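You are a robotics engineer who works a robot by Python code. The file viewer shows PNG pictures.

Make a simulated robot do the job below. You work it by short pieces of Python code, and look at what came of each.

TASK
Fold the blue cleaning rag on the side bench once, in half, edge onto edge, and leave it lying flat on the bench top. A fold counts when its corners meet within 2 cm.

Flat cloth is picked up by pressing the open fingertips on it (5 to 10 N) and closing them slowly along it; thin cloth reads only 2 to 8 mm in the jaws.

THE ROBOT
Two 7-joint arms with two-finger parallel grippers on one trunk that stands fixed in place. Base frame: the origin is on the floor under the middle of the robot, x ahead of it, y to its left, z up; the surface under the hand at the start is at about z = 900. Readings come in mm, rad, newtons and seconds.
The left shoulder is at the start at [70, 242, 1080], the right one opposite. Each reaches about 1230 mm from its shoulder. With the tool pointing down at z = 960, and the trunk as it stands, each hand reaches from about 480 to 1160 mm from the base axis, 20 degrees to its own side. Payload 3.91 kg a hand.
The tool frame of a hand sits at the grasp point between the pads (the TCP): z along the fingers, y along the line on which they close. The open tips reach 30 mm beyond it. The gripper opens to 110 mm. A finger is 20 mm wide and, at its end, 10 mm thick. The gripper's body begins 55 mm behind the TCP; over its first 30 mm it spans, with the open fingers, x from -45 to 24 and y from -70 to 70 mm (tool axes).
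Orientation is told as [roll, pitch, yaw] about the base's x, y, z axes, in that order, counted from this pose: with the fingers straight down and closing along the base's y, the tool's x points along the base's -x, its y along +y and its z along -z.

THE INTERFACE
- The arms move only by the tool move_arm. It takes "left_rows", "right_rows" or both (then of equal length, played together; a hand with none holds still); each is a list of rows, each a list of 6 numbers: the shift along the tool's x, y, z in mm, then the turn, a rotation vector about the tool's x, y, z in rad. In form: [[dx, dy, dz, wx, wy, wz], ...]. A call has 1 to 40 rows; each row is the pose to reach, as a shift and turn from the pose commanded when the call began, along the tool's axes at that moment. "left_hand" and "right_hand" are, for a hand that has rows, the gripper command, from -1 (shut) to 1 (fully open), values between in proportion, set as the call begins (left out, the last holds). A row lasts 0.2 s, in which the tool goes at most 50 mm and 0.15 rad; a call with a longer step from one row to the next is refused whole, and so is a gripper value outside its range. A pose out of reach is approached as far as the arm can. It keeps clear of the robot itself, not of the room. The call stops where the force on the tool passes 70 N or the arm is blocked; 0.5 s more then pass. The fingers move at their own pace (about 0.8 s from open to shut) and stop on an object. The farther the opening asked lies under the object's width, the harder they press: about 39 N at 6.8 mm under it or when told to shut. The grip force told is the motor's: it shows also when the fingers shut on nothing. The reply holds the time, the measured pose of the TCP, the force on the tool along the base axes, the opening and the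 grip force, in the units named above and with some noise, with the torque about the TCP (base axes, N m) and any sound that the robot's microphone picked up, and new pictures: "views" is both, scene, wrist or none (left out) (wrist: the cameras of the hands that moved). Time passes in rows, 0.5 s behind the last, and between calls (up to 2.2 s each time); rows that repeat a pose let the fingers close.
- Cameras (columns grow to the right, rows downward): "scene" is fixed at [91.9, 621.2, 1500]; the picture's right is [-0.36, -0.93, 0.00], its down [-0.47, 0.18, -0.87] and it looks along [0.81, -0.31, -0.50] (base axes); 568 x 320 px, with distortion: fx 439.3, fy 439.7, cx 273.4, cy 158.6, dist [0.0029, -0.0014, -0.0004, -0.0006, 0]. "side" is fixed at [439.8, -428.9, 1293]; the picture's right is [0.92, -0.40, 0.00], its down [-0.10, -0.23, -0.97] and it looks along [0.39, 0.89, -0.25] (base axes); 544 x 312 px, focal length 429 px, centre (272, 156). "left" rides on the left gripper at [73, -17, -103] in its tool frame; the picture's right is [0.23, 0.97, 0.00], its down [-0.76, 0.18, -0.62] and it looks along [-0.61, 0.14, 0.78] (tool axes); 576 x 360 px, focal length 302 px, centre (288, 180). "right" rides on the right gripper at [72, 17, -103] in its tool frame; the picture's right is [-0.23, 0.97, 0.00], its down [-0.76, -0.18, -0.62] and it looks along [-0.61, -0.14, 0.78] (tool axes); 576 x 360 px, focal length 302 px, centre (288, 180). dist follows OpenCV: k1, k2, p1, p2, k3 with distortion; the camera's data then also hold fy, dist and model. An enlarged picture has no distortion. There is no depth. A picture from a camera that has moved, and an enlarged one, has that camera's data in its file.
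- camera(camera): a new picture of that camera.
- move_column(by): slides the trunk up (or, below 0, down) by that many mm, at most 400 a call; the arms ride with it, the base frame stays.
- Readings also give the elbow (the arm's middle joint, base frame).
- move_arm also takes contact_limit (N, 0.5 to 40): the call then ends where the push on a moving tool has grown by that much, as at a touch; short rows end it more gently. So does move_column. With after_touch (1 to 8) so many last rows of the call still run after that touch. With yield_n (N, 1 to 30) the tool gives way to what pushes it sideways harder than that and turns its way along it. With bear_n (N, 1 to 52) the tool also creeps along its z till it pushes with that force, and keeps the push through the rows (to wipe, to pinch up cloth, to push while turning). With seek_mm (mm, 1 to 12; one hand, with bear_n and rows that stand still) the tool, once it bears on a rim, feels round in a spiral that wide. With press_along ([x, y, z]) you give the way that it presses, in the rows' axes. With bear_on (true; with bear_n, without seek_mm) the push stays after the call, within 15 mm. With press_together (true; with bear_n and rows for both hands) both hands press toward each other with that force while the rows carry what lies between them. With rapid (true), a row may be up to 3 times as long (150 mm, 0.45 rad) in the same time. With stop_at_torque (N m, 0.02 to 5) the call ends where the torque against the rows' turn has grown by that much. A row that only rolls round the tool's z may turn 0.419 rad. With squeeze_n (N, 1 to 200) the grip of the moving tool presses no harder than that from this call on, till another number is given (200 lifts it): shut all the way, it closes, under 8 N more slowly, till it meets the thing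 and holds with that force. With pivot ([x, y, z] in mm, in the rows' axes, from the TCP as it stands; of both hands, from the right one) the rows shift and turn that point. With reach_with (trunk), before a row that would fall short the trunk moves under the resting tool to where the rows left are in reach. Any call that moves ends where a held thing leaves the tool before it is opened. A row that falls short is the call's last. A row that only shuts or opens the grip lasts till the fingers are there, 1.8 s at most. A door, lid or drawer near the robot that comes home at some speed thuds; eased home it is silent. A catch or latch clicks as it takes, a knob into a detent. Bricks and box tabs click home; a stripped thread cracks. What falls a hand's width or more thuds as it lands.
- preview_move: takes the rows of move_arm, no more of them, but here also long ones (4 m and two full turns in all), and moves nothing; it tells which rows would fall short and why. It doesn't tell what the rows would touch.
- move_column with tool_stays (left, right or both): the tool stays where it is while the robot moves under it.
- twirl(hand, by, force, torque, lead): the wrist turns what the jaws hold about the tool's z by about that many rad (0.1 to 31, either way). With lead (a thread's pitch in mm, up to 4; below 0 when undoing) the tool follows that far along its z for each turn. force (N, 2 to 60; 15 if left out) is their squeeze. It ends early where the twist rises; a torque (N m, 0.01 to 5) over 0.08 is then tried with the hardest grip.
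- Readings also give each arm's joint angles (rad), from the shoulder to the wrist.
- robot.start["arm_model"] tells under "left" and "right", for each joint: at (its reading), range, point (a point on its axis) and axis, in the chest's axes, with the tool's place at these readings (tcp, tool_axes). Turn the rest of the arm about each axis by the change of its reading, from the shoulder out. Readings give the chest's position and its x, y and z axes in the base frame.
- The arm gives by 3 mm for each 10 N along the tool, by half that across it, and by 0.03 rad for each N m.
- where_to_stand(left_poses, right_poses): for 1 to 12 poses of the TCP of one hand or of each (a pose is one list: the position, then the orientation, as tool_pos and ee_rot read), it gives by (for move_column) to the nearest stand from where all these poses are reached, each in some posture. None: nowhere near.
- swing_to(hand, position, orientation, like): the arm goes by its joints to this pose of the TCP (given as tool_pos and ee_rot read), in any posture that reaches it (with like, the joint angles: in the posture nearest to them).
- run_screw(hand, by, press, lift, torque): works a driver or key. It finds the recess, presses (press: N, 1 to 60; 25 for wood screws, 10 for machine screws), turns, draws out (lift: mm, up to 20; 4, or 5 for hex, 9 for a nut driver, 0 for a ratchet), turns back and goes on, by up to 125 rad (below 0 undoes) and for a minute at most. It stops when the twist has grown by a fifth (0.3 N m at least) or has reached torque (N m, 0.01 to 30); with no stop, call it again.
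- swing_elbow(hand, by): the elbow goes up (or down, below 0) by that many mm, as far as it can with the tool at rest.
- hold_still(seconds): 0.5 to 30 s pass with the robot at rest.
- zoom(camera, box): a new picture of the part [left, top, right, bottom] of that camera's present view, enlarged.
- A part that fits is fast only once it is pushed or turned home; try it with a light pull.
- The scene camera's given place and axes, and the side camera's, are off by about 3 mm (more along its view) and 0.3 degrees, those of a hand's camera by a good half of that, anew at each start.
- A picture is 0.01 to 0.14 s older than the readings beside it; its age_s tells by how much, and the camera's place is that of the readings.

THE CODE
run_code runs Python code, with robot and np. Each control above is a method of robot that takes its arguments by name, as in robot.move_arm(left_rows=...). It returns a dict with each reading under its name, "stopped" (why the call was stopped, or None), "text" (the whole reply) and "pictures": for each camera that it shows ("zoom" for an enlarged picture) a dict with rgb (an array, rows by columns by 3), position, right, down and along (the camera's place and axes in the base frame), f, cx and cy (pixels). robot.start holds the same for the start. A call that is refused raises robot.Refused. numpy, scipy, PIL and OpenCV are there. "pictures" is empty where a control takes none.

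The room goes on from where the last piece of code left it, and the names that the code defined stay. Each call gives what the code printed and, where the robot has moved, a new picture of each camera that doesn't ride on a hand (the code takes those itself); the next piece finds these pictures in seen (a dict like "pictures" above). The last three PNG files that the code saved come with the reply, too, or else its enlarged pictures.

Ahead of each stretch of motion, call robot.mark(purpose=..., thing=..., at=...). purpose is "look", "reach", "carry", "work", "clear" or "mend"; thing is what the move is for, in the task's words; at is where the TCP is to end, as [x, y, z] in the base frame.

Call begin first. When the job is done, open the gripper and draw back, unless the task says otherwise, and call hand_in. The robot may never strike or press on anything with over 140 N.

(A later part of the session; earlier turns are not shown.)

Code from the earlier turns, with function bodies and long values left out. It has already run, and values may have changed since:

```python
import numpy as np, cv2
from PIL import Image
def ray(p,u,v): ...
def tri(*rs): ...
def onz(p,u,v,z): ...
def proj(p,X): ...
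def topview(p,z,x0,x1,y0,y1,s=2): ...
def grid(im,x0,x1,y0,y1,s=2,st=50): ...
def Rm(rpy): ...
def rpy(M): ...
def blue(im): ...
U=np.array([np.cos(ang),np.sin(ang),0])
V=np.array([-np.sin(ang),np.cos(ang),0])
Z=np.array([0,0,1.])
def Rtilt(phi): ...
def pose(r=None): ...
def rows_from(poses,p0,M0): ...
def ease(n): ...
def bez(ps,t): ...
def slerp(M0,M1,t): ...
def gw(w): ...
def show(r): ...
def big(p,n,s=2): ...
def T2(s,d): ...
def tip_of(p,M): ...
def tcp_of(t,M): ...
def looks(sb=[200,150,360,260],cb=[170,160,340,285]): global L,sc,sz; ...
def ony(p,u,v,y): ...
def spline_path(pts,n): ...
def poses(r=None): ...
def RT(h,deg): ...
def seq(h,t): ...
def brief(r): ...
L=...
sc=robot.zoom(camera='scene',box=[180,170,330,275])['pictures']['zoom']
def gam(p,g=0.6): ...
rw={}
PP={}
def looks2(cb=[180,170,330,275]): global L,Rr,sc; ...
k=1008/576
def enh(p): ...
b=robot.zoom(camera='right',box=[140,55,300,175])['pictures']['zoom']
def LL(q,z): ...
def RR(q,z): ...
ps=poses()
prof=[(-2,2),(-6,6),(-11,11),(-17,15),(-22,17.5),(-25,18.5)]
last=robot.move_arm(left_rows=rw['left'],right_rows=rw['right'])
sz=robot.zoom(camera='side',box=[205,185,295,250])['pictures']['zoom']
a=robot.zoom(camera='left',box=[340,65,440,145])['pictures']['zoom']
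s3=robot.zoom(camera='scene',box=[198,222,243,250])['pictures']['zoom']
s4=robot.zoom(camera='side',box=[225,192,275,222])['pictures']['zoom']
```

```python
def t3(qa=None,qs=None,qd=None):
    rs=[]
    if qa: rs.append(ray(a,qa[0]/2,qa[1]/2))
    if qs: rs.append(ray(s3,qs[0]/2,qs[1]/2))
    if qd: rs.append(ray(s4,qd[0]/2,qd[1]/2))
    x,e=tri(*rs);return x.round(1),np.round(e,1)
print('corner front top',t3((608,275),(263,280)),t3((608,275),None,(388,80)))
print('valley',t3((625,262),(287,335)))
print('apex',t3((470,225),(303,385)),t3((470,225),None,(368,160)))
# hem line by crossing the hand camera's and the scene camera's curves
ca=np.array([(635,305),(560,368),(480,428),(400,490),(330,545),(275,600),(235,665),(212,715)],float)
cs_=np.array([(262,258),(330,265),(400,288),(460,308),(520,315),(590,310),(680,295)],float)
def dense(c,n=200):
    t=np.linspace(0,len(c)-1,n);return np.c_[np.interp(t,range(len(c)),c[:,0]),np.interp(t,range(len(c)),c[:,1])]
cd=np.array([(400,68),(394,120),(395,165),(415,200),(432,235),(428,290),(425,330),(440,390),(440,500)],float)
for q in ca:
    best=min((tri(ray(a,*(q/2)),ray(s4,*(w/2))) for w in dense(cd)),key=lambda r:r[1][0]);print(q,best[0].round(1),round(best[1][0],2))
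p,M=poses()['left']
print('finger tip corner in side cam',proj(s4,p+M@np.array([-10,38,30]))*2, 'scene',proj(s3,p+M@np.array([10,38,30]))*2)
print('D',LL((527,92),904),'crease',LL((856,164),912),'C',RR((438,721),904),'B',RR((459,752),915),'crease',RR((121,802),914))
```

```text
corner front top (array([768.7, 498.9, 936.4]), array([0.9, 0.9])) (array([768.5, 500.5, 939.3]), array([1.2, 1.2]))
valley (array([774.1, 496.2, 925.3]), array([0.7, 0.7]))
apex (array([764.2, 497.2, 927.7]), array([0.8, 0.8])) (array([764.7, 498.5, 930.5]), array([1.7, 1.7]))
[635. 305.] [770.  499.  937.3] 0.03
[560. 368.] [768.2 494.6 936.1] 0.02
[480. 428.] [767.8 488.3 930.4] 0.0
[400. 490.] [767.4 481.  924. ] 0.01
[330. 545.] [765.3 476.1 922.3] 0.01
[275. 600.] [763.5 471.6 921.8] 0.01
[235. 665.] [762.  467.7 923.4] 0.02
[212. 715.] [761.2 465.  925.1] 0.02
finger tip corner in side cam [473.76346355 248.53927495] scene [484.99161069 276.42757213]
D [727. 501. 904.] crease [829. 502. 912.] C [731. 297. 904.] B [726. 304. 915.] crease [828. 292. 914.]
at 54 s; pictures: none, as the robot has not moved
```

```python
p,M=poses()['left'];t0=tip_of(p,M)
tgt=np.array([774.5-38,486,925.])
path=[(tcp_of(bez([t0,t0+[7,3,-1],tgt+[0,-4,2],tgt],t),M),M) for t in ease(4)]
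robot.mark(purpose='mend',thing='blue cleaning rag',at=[768.,486.,956.])
last=robot.move_arm(left_rows=rows_from(path,p,M));brief(last)
def lookL(box=[290,60,460,166]):
    global L,a,s3,s4
    L=robot.camera(camera='left')['pictures']['left']
    a=robot.zoom(camera='left',box=box)['pictures']['zoom']
    Image.fromarray(gam(a,0.5)).resize((1152,720),Image.LANCZOS).save('l.png')
    s3=robot.zoom(camera='scene',box=[195,215,265,262])['pictures']['zoom'];Image.fromarray(gam(s3,0.5)).resize((1136,638),Image.LANCZOS).save('sc.png')
    s4=robot.zoom(camera='side',box=[215,190,285,230])['pictures']['zoom'];Image.fromarray(gam(s4,0.55)).resize((1088,624),Image.LANCZOS).save('sz.png')
lookL()
```

```text
left tip [737.5 485.6 923.6] rot [-0.001, -0.001, -1.607] F [0.2, -0.7, 0.4] w 75.9 0.0 elbow [304.1, 730.9, 1055.4]
right tip [720.2 332.2 931.4] rot [-0.001, 0.005, 1.538] F [0.1, 0.0, -0.4] w 75.5 0.0 elbow [602.5, -161.9, 1102.2]
stopped None t 54.8
at 55 s; pictures: scene, side, l.png, sc.png, sz.png
```

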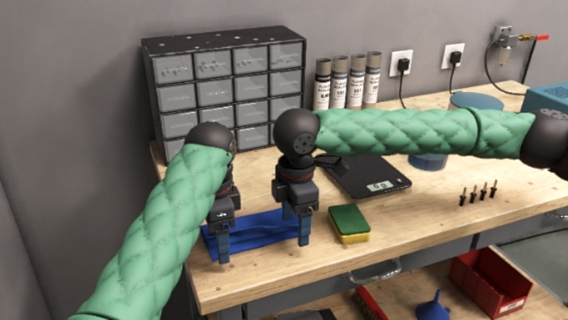

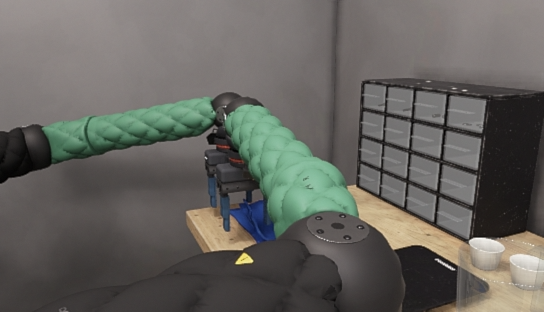

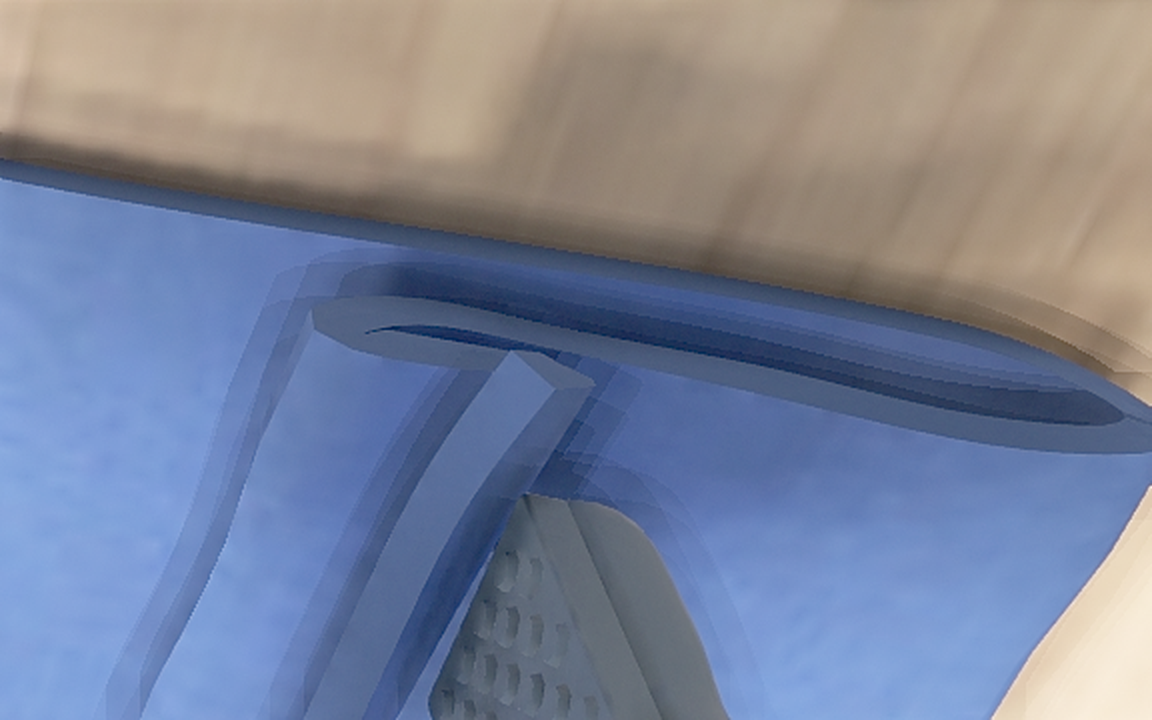

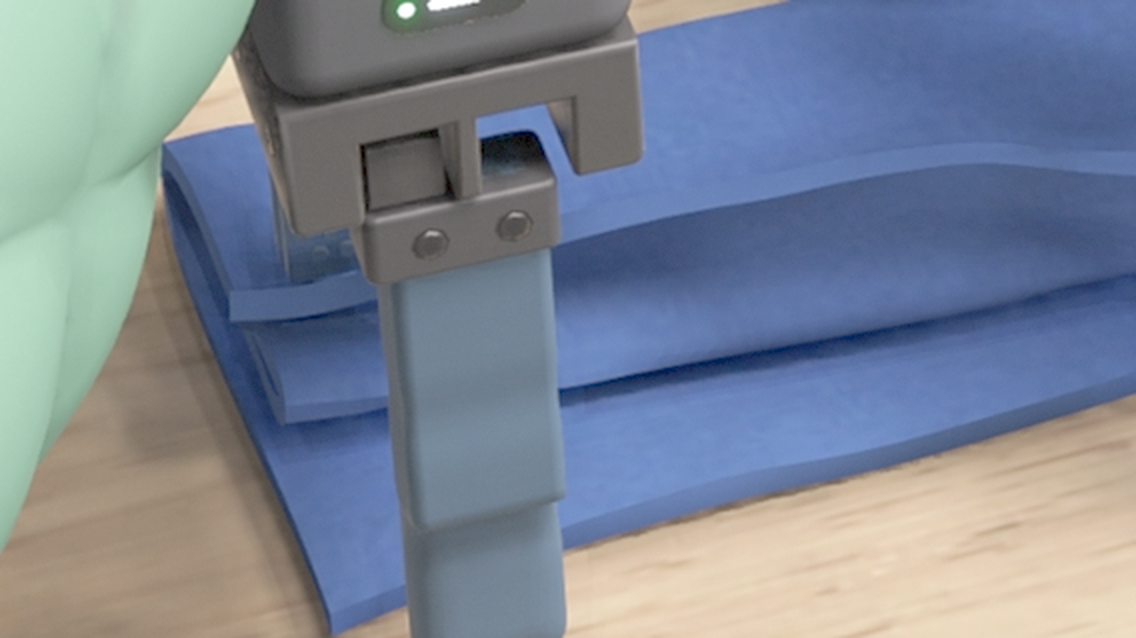

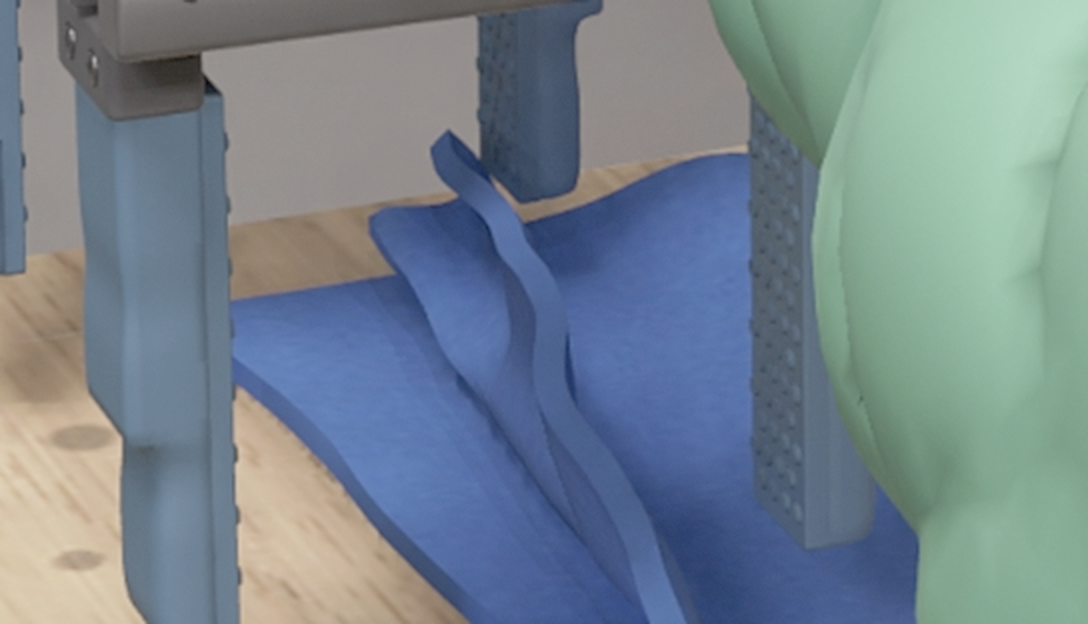

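```python
print('hem front',t3((513,352),(232,320)),t3((513,352),None,(432,155)))
print('hem back',t3((556,390),(230,293)),t3((556,390),None,(448,130)))
print('apex top',t3((320,335),(285,402)),t3((320,335),None,(378,212)))
print('finger',t3((525,494),(290,282)),t3((525,494),None,(482,162)))
p,M=poses()['left'];print(p+M@np.array([9,38,30]))
```

```text
hem front (array([771.8, 502.3, 924.5]), array([0.1, 0.1])) (array([770.9, 503.7, 927.9]), array([0.4, 0.4]))
hem back (array([774.7, 501.5, 927.3]), array([0.1, 0.1])) (array([773.4, 503.3, 931.8]), array([0.5, 0.5]))
apex top (array([759.9, 497.8, 917.2]), array([0., 0.])) (array([759.8, 499.4, 921.4]), array([0.9, 0.9]))
finger (array([776.2, 492.3, 925.3]), array([0.1, 0.1])) (array([775.4, 493.9, 929.2]), array([0.7, 0.7]))
[775.76977446 493.18972716 923.55303003]
at 55 s; pictures: none, as the robot has not moved
```

```python
p,M=poses()['left']
path=[(p+U*dx+V*dy+Z*dz,M) for dx,dy,dz in [(9,0.5,0),(21,1.5,-2),(27,2,-4.5)]]
last=robot.move_arm(left_rows=rows_from(path,p,M),left_hand=gw(38));brief(last)
lookL([250,60,420,166])
```

```text
left tip [764.9 487.2 919.2] rot [0.003, -0.001, -1.605] F [0.3, 0.5, 0.4] w 62.3 0.0 elbow [325.7, 721.9, 1055.4]
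right tip [720.  332.1 931.5] rot [-0.001, 0.005, 1.538] F [-0.8, 0.7, 0.8] w 75.5 0.1 elbow [604.7, -159.2, 1103.8]
stopped None t 55.9
at 57 s; pictures: scene, side, l.png, sc.png, sz.png
```

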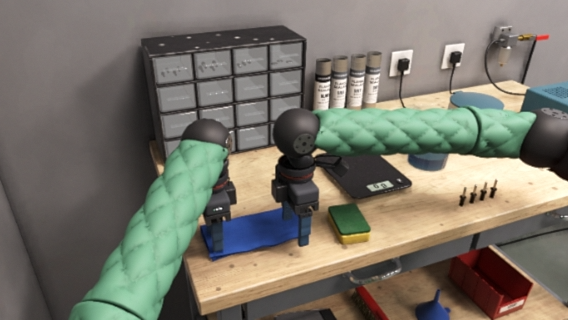

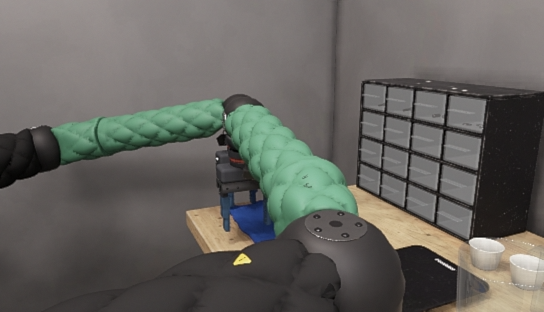

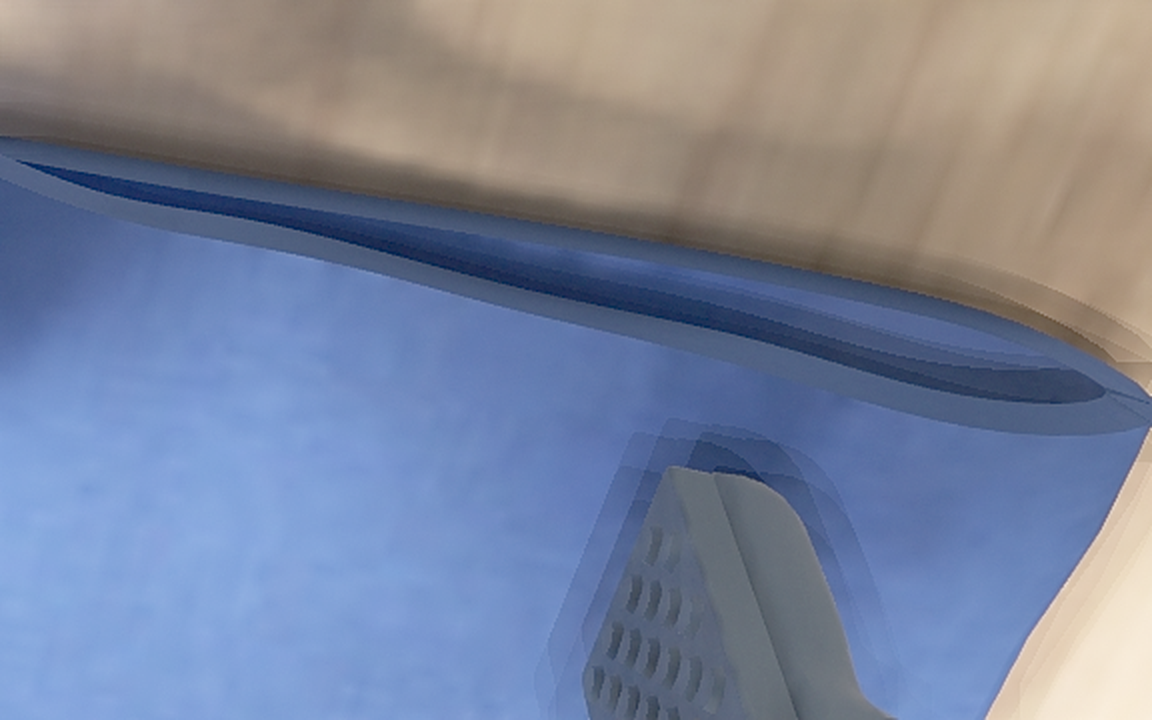

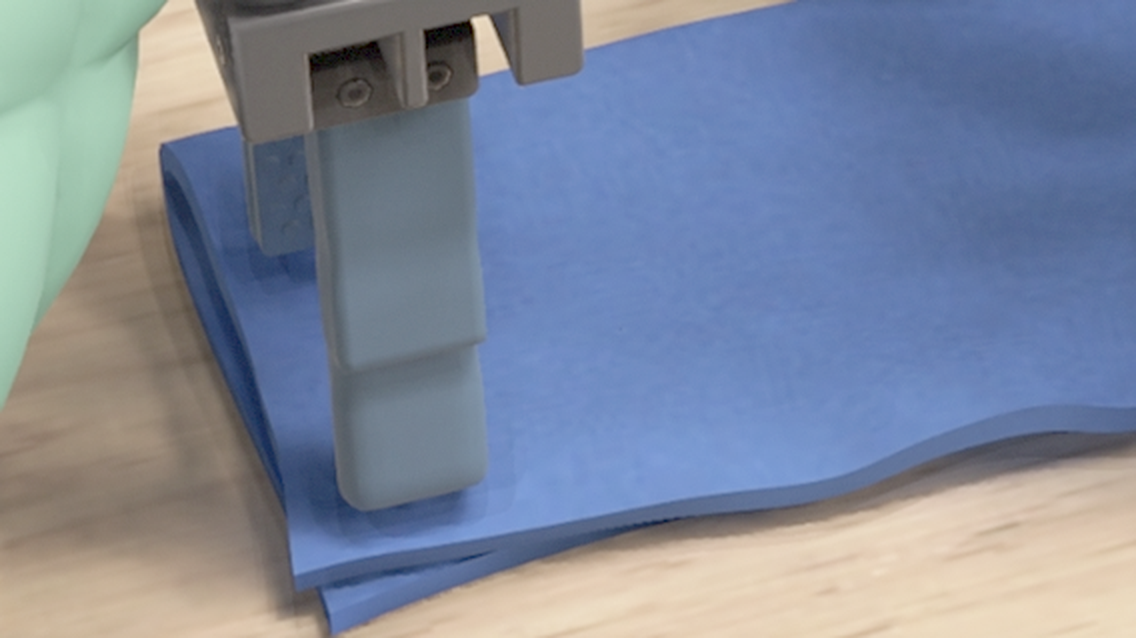

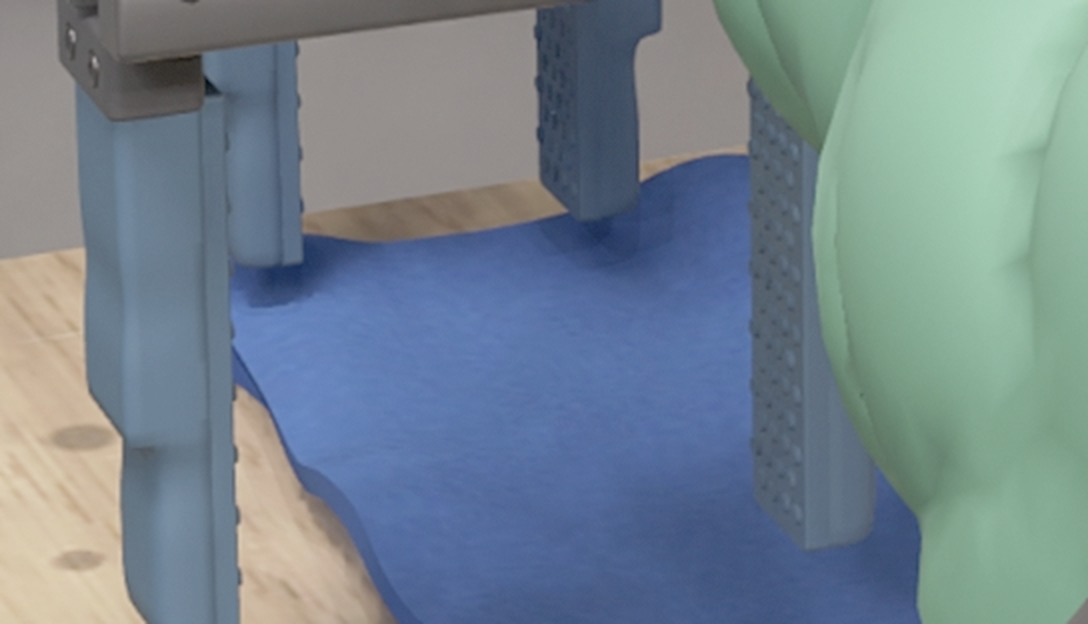

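```python
looks2([190,195,320,270])
a=robot.zoom(camera='left',box=[190,50,290,130])['pictures']['zoom']
b=robot.zoom(camera='right',box=[205,30,305,100])['pictures']['zoom']
Image.fromarray(np.vstack([gam(a,0.55),gam(b,0.55)])).resize((1008,1260),Image.LANCZOS).save('lr2.png')
```

```text
at 57 s; pictures: lr.png, sc.png, lr2.png
```

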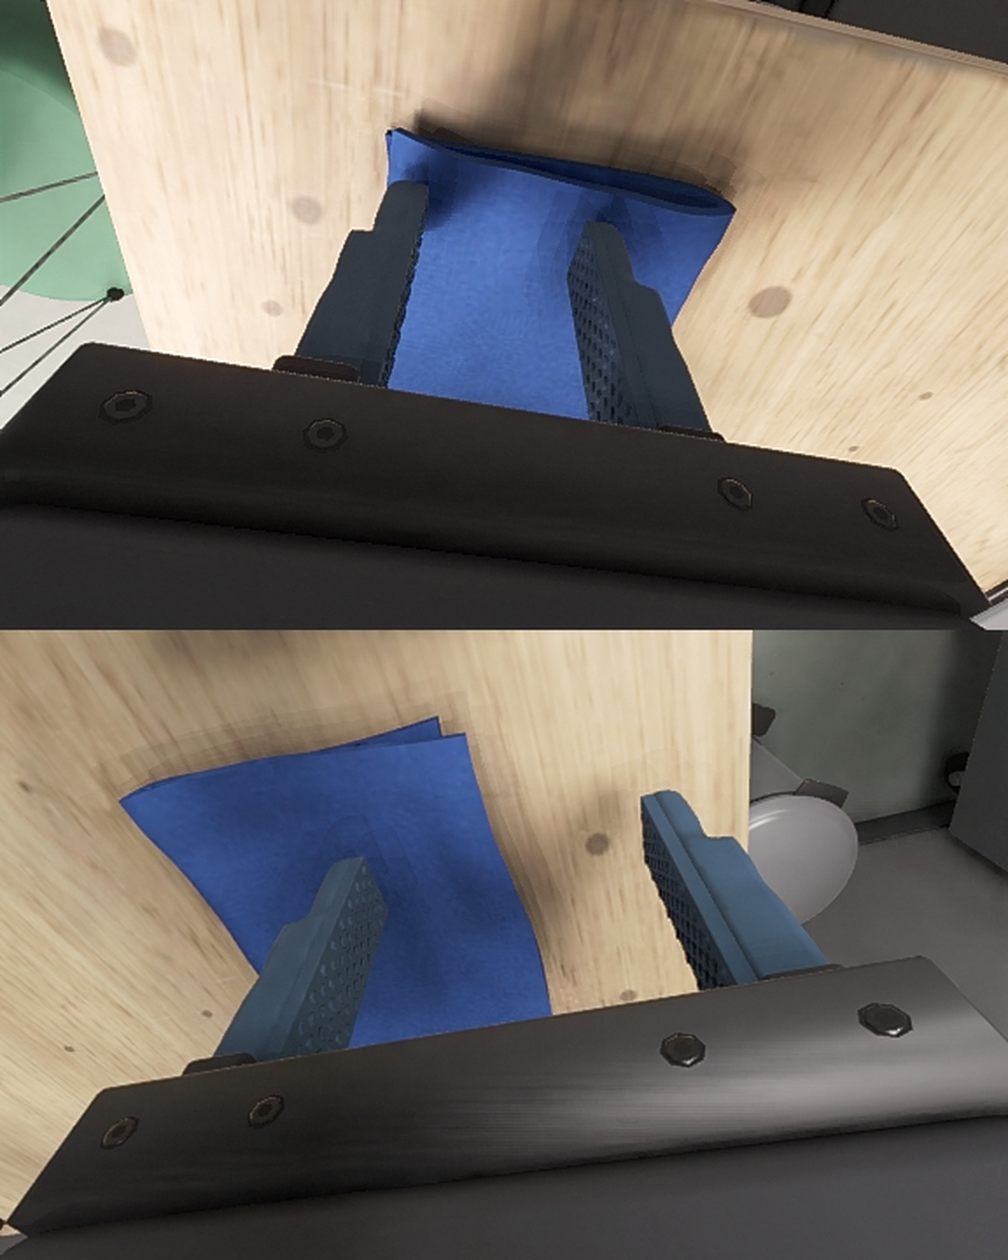

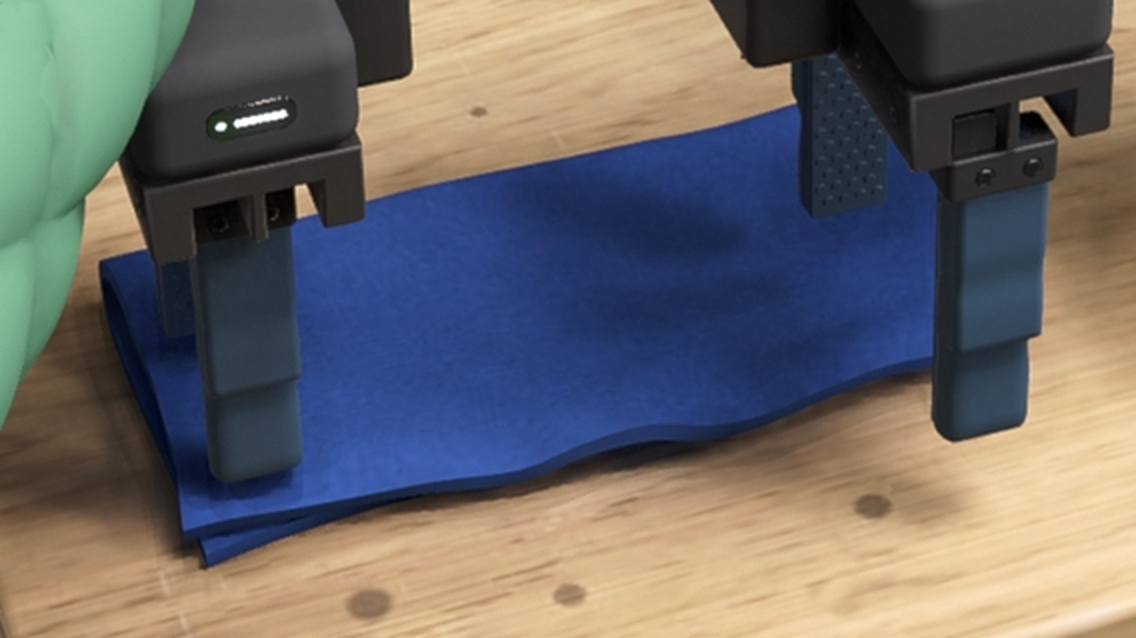

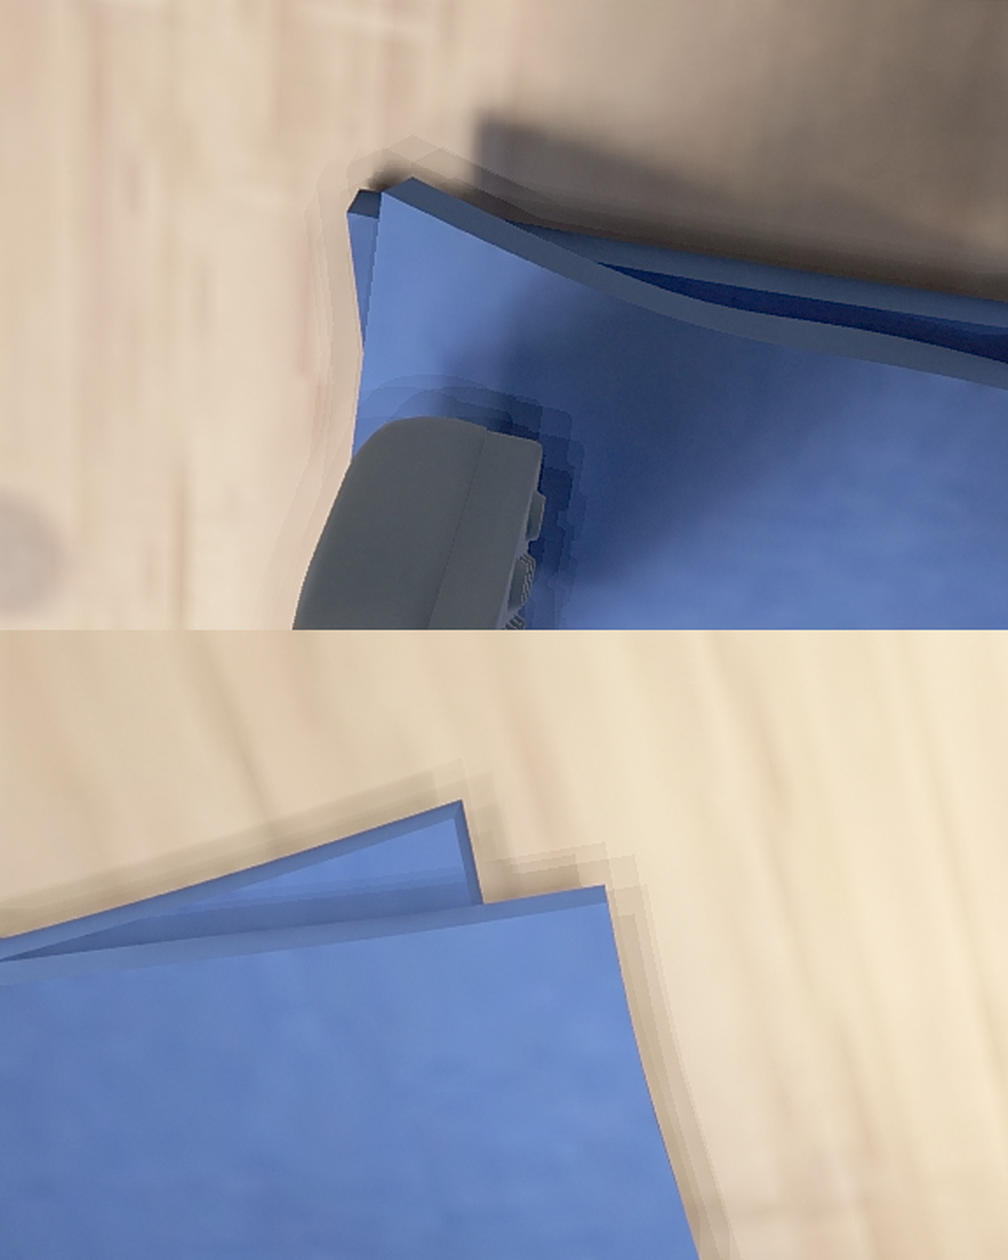

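```python
A_=tri(ray(a,382/k,193/k),ray(sc,182/2,529/2));D_=tri(ray(a,348/k,211/k),ray(sc,206/2,557/2))
print('A',A_,'D',D_,'gap',np.linalg.norm(A_[0]-D_[0]))
C_=onz(b,456/k,(820-630)/k,904)
for z in (906,908,912):
    B_=onz(b,607/k,(905-630)/k,z);print(B_.round(1),C_.round(1),np.linalg.norm(B_-C_).round(1))
print('hem',[onz(sc,u/2,v/2,910).round(0).tolist() for u,v in [(400,487),(520,468),(640,427),(730,425),(900,362)]])
print('crease',[onz(sc,u/2,v/2,915).round(0).tolist() for u,v in [(100,260),(400,193),(600,150),(790,106)]])
```

```text
A (array([729.27858394, 504.74541667, 912.95882358]), [np.float64(0.04148771269879013), np.float64(0.041487712698643216)]) D (array([726.31809598, 500.43662082, 905.66584677]), [np.float64(0.0756938423209338), np.float64(0.07569384232102126)]) gap 8.973166735379596
[724.2 303.  906. ] [731.3 296.9 904. ] 9.5
[723.9 302.4 908. ] [731.3 296.9 904. ] 10.1
[723.3 301.4 912. ] [731.3 296.9 904. ] 12.1
hem [[728.0, 454.0, 910.0], [724.0, 426.0, 910.0], [727.0, 395.0, 910.0], [720.0, 375.0, 910.0], [726.0, 329.0, 910.0]]
crease [[828.0, 501.0, 915.0], [827.0, 424.0, 915.0], [825.0, 370.0, 915.0], [825.0, 318.0, 915.0]]
at 57 s; pictures: none, as the robot has not moved
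```

```python
ps=poses()
en={'left':np.array([700,560,1070.]),'right':np.array([680,210,1090.])}
ts=np.sin(np.pi/2*np.arange(1,11)/10)**1.6
for h in en:
    p,M=ps[h]
    PP[h]=[(bez([p,p+Z*70,en[h]-Z*10+(p-en[h])*[0.4,0.4,0],en[h]],t),M) for t in ts];rw[h]=rows_from(PP[h],p,M)
pv=robot.preview_move(left_rows=rw['left'],right_rows=rw['right'])['text'];print(pv)
if 'every row is in reach' in pv:
    robot.mark(purpose='clear',thing='blue cleaning rag',at=[float(v) for v in en['left']])
    last=robot.move_arm(left_rows=rw['left'],right_rows=rw['right'],left_hand=1,right_hand=1,squeeze_n=200);brief(last)
    looks2([190,195,320,270])
    sz=robot.zoom(camera='side',box=[205,190,315,255])['pictures']['zoom'];big(sz,'sz')
```

```text
every row is in reach
left tip [ 699.5  559.4 1041.6] rot [0.002, -0.004, -1.605] F [-0.1, 0.8, 0.6] w 109.3 0.0 elbow [263.2, 746.7, 1084.5]
right tip [ 681.2  208.5 1059. ] rot [-0.001, 0.006, 1.538] F [-0.3, -0.9, -0.1] w 109.5 0.1 elbow [597.5, -280.7, 1186.5]
stopped None t 59.7
at 60 s; pictures: scene, side, lr.png, sc.png, sz.png
```

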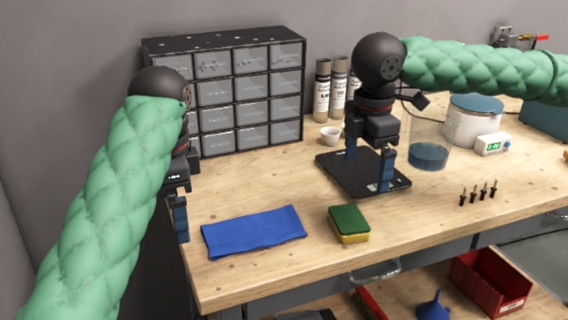

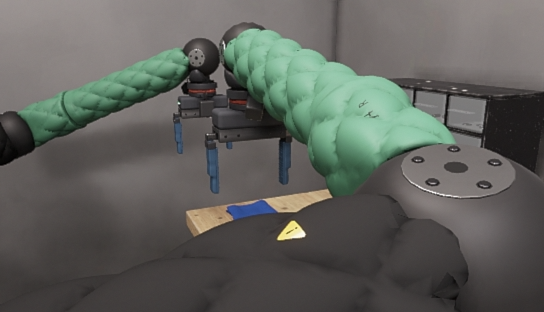

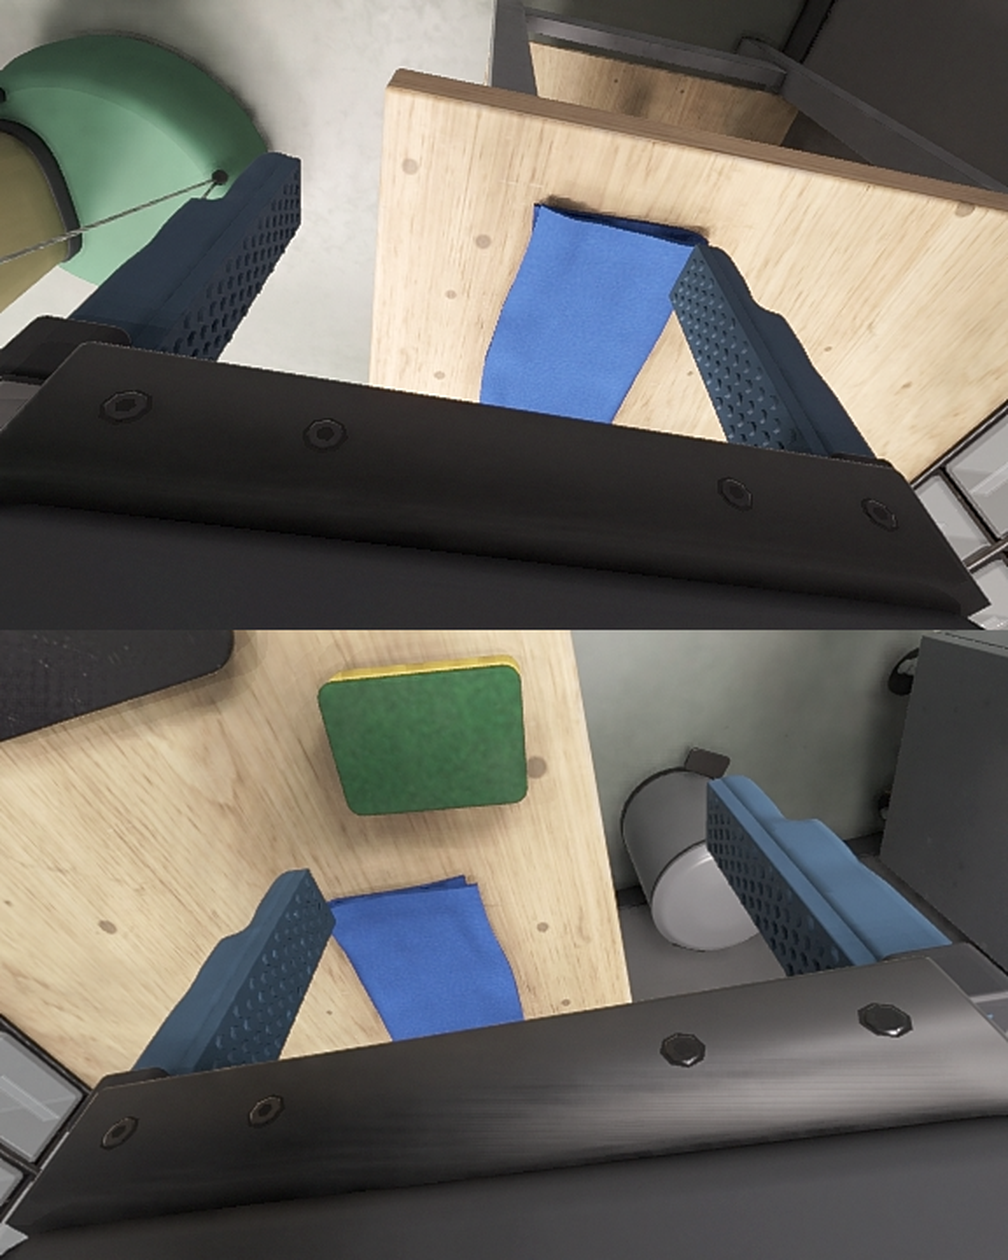

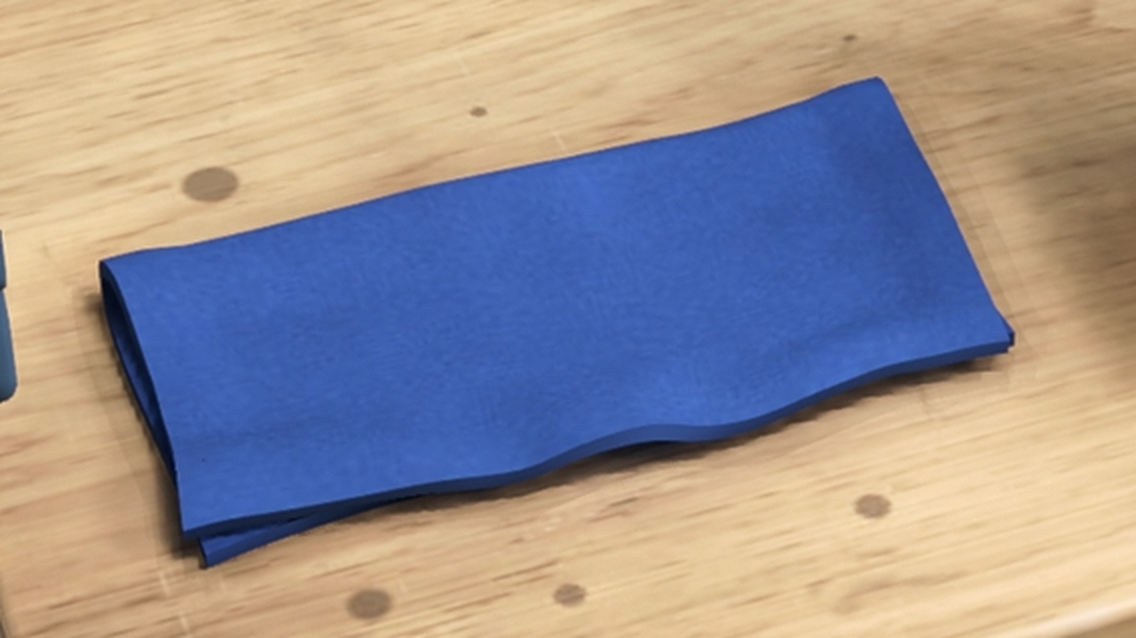

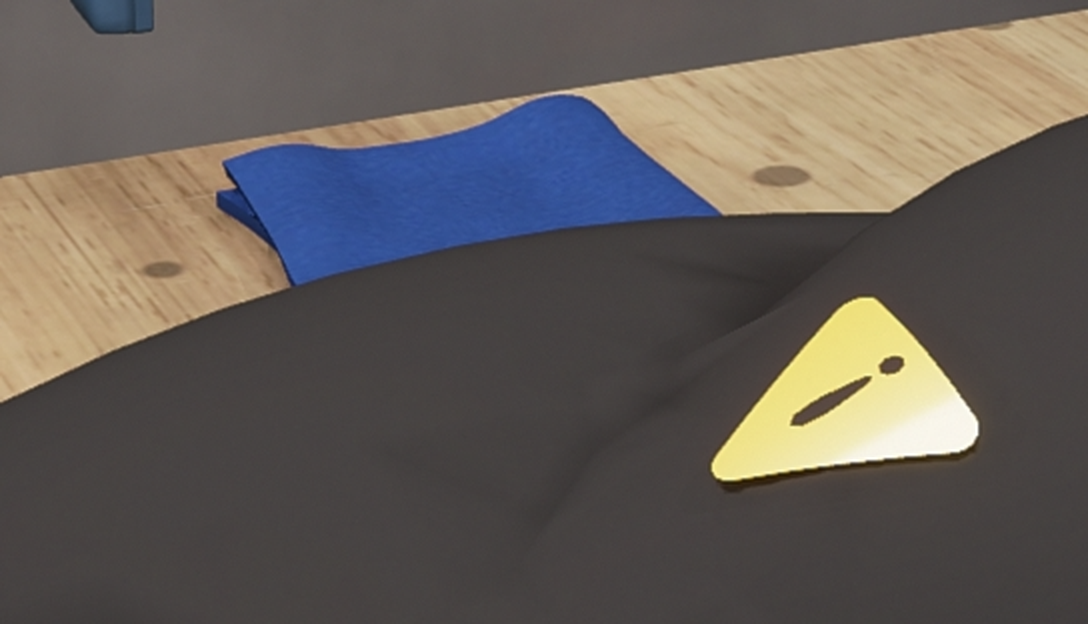

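Request:
hand_in()

```text
Handed in.
```

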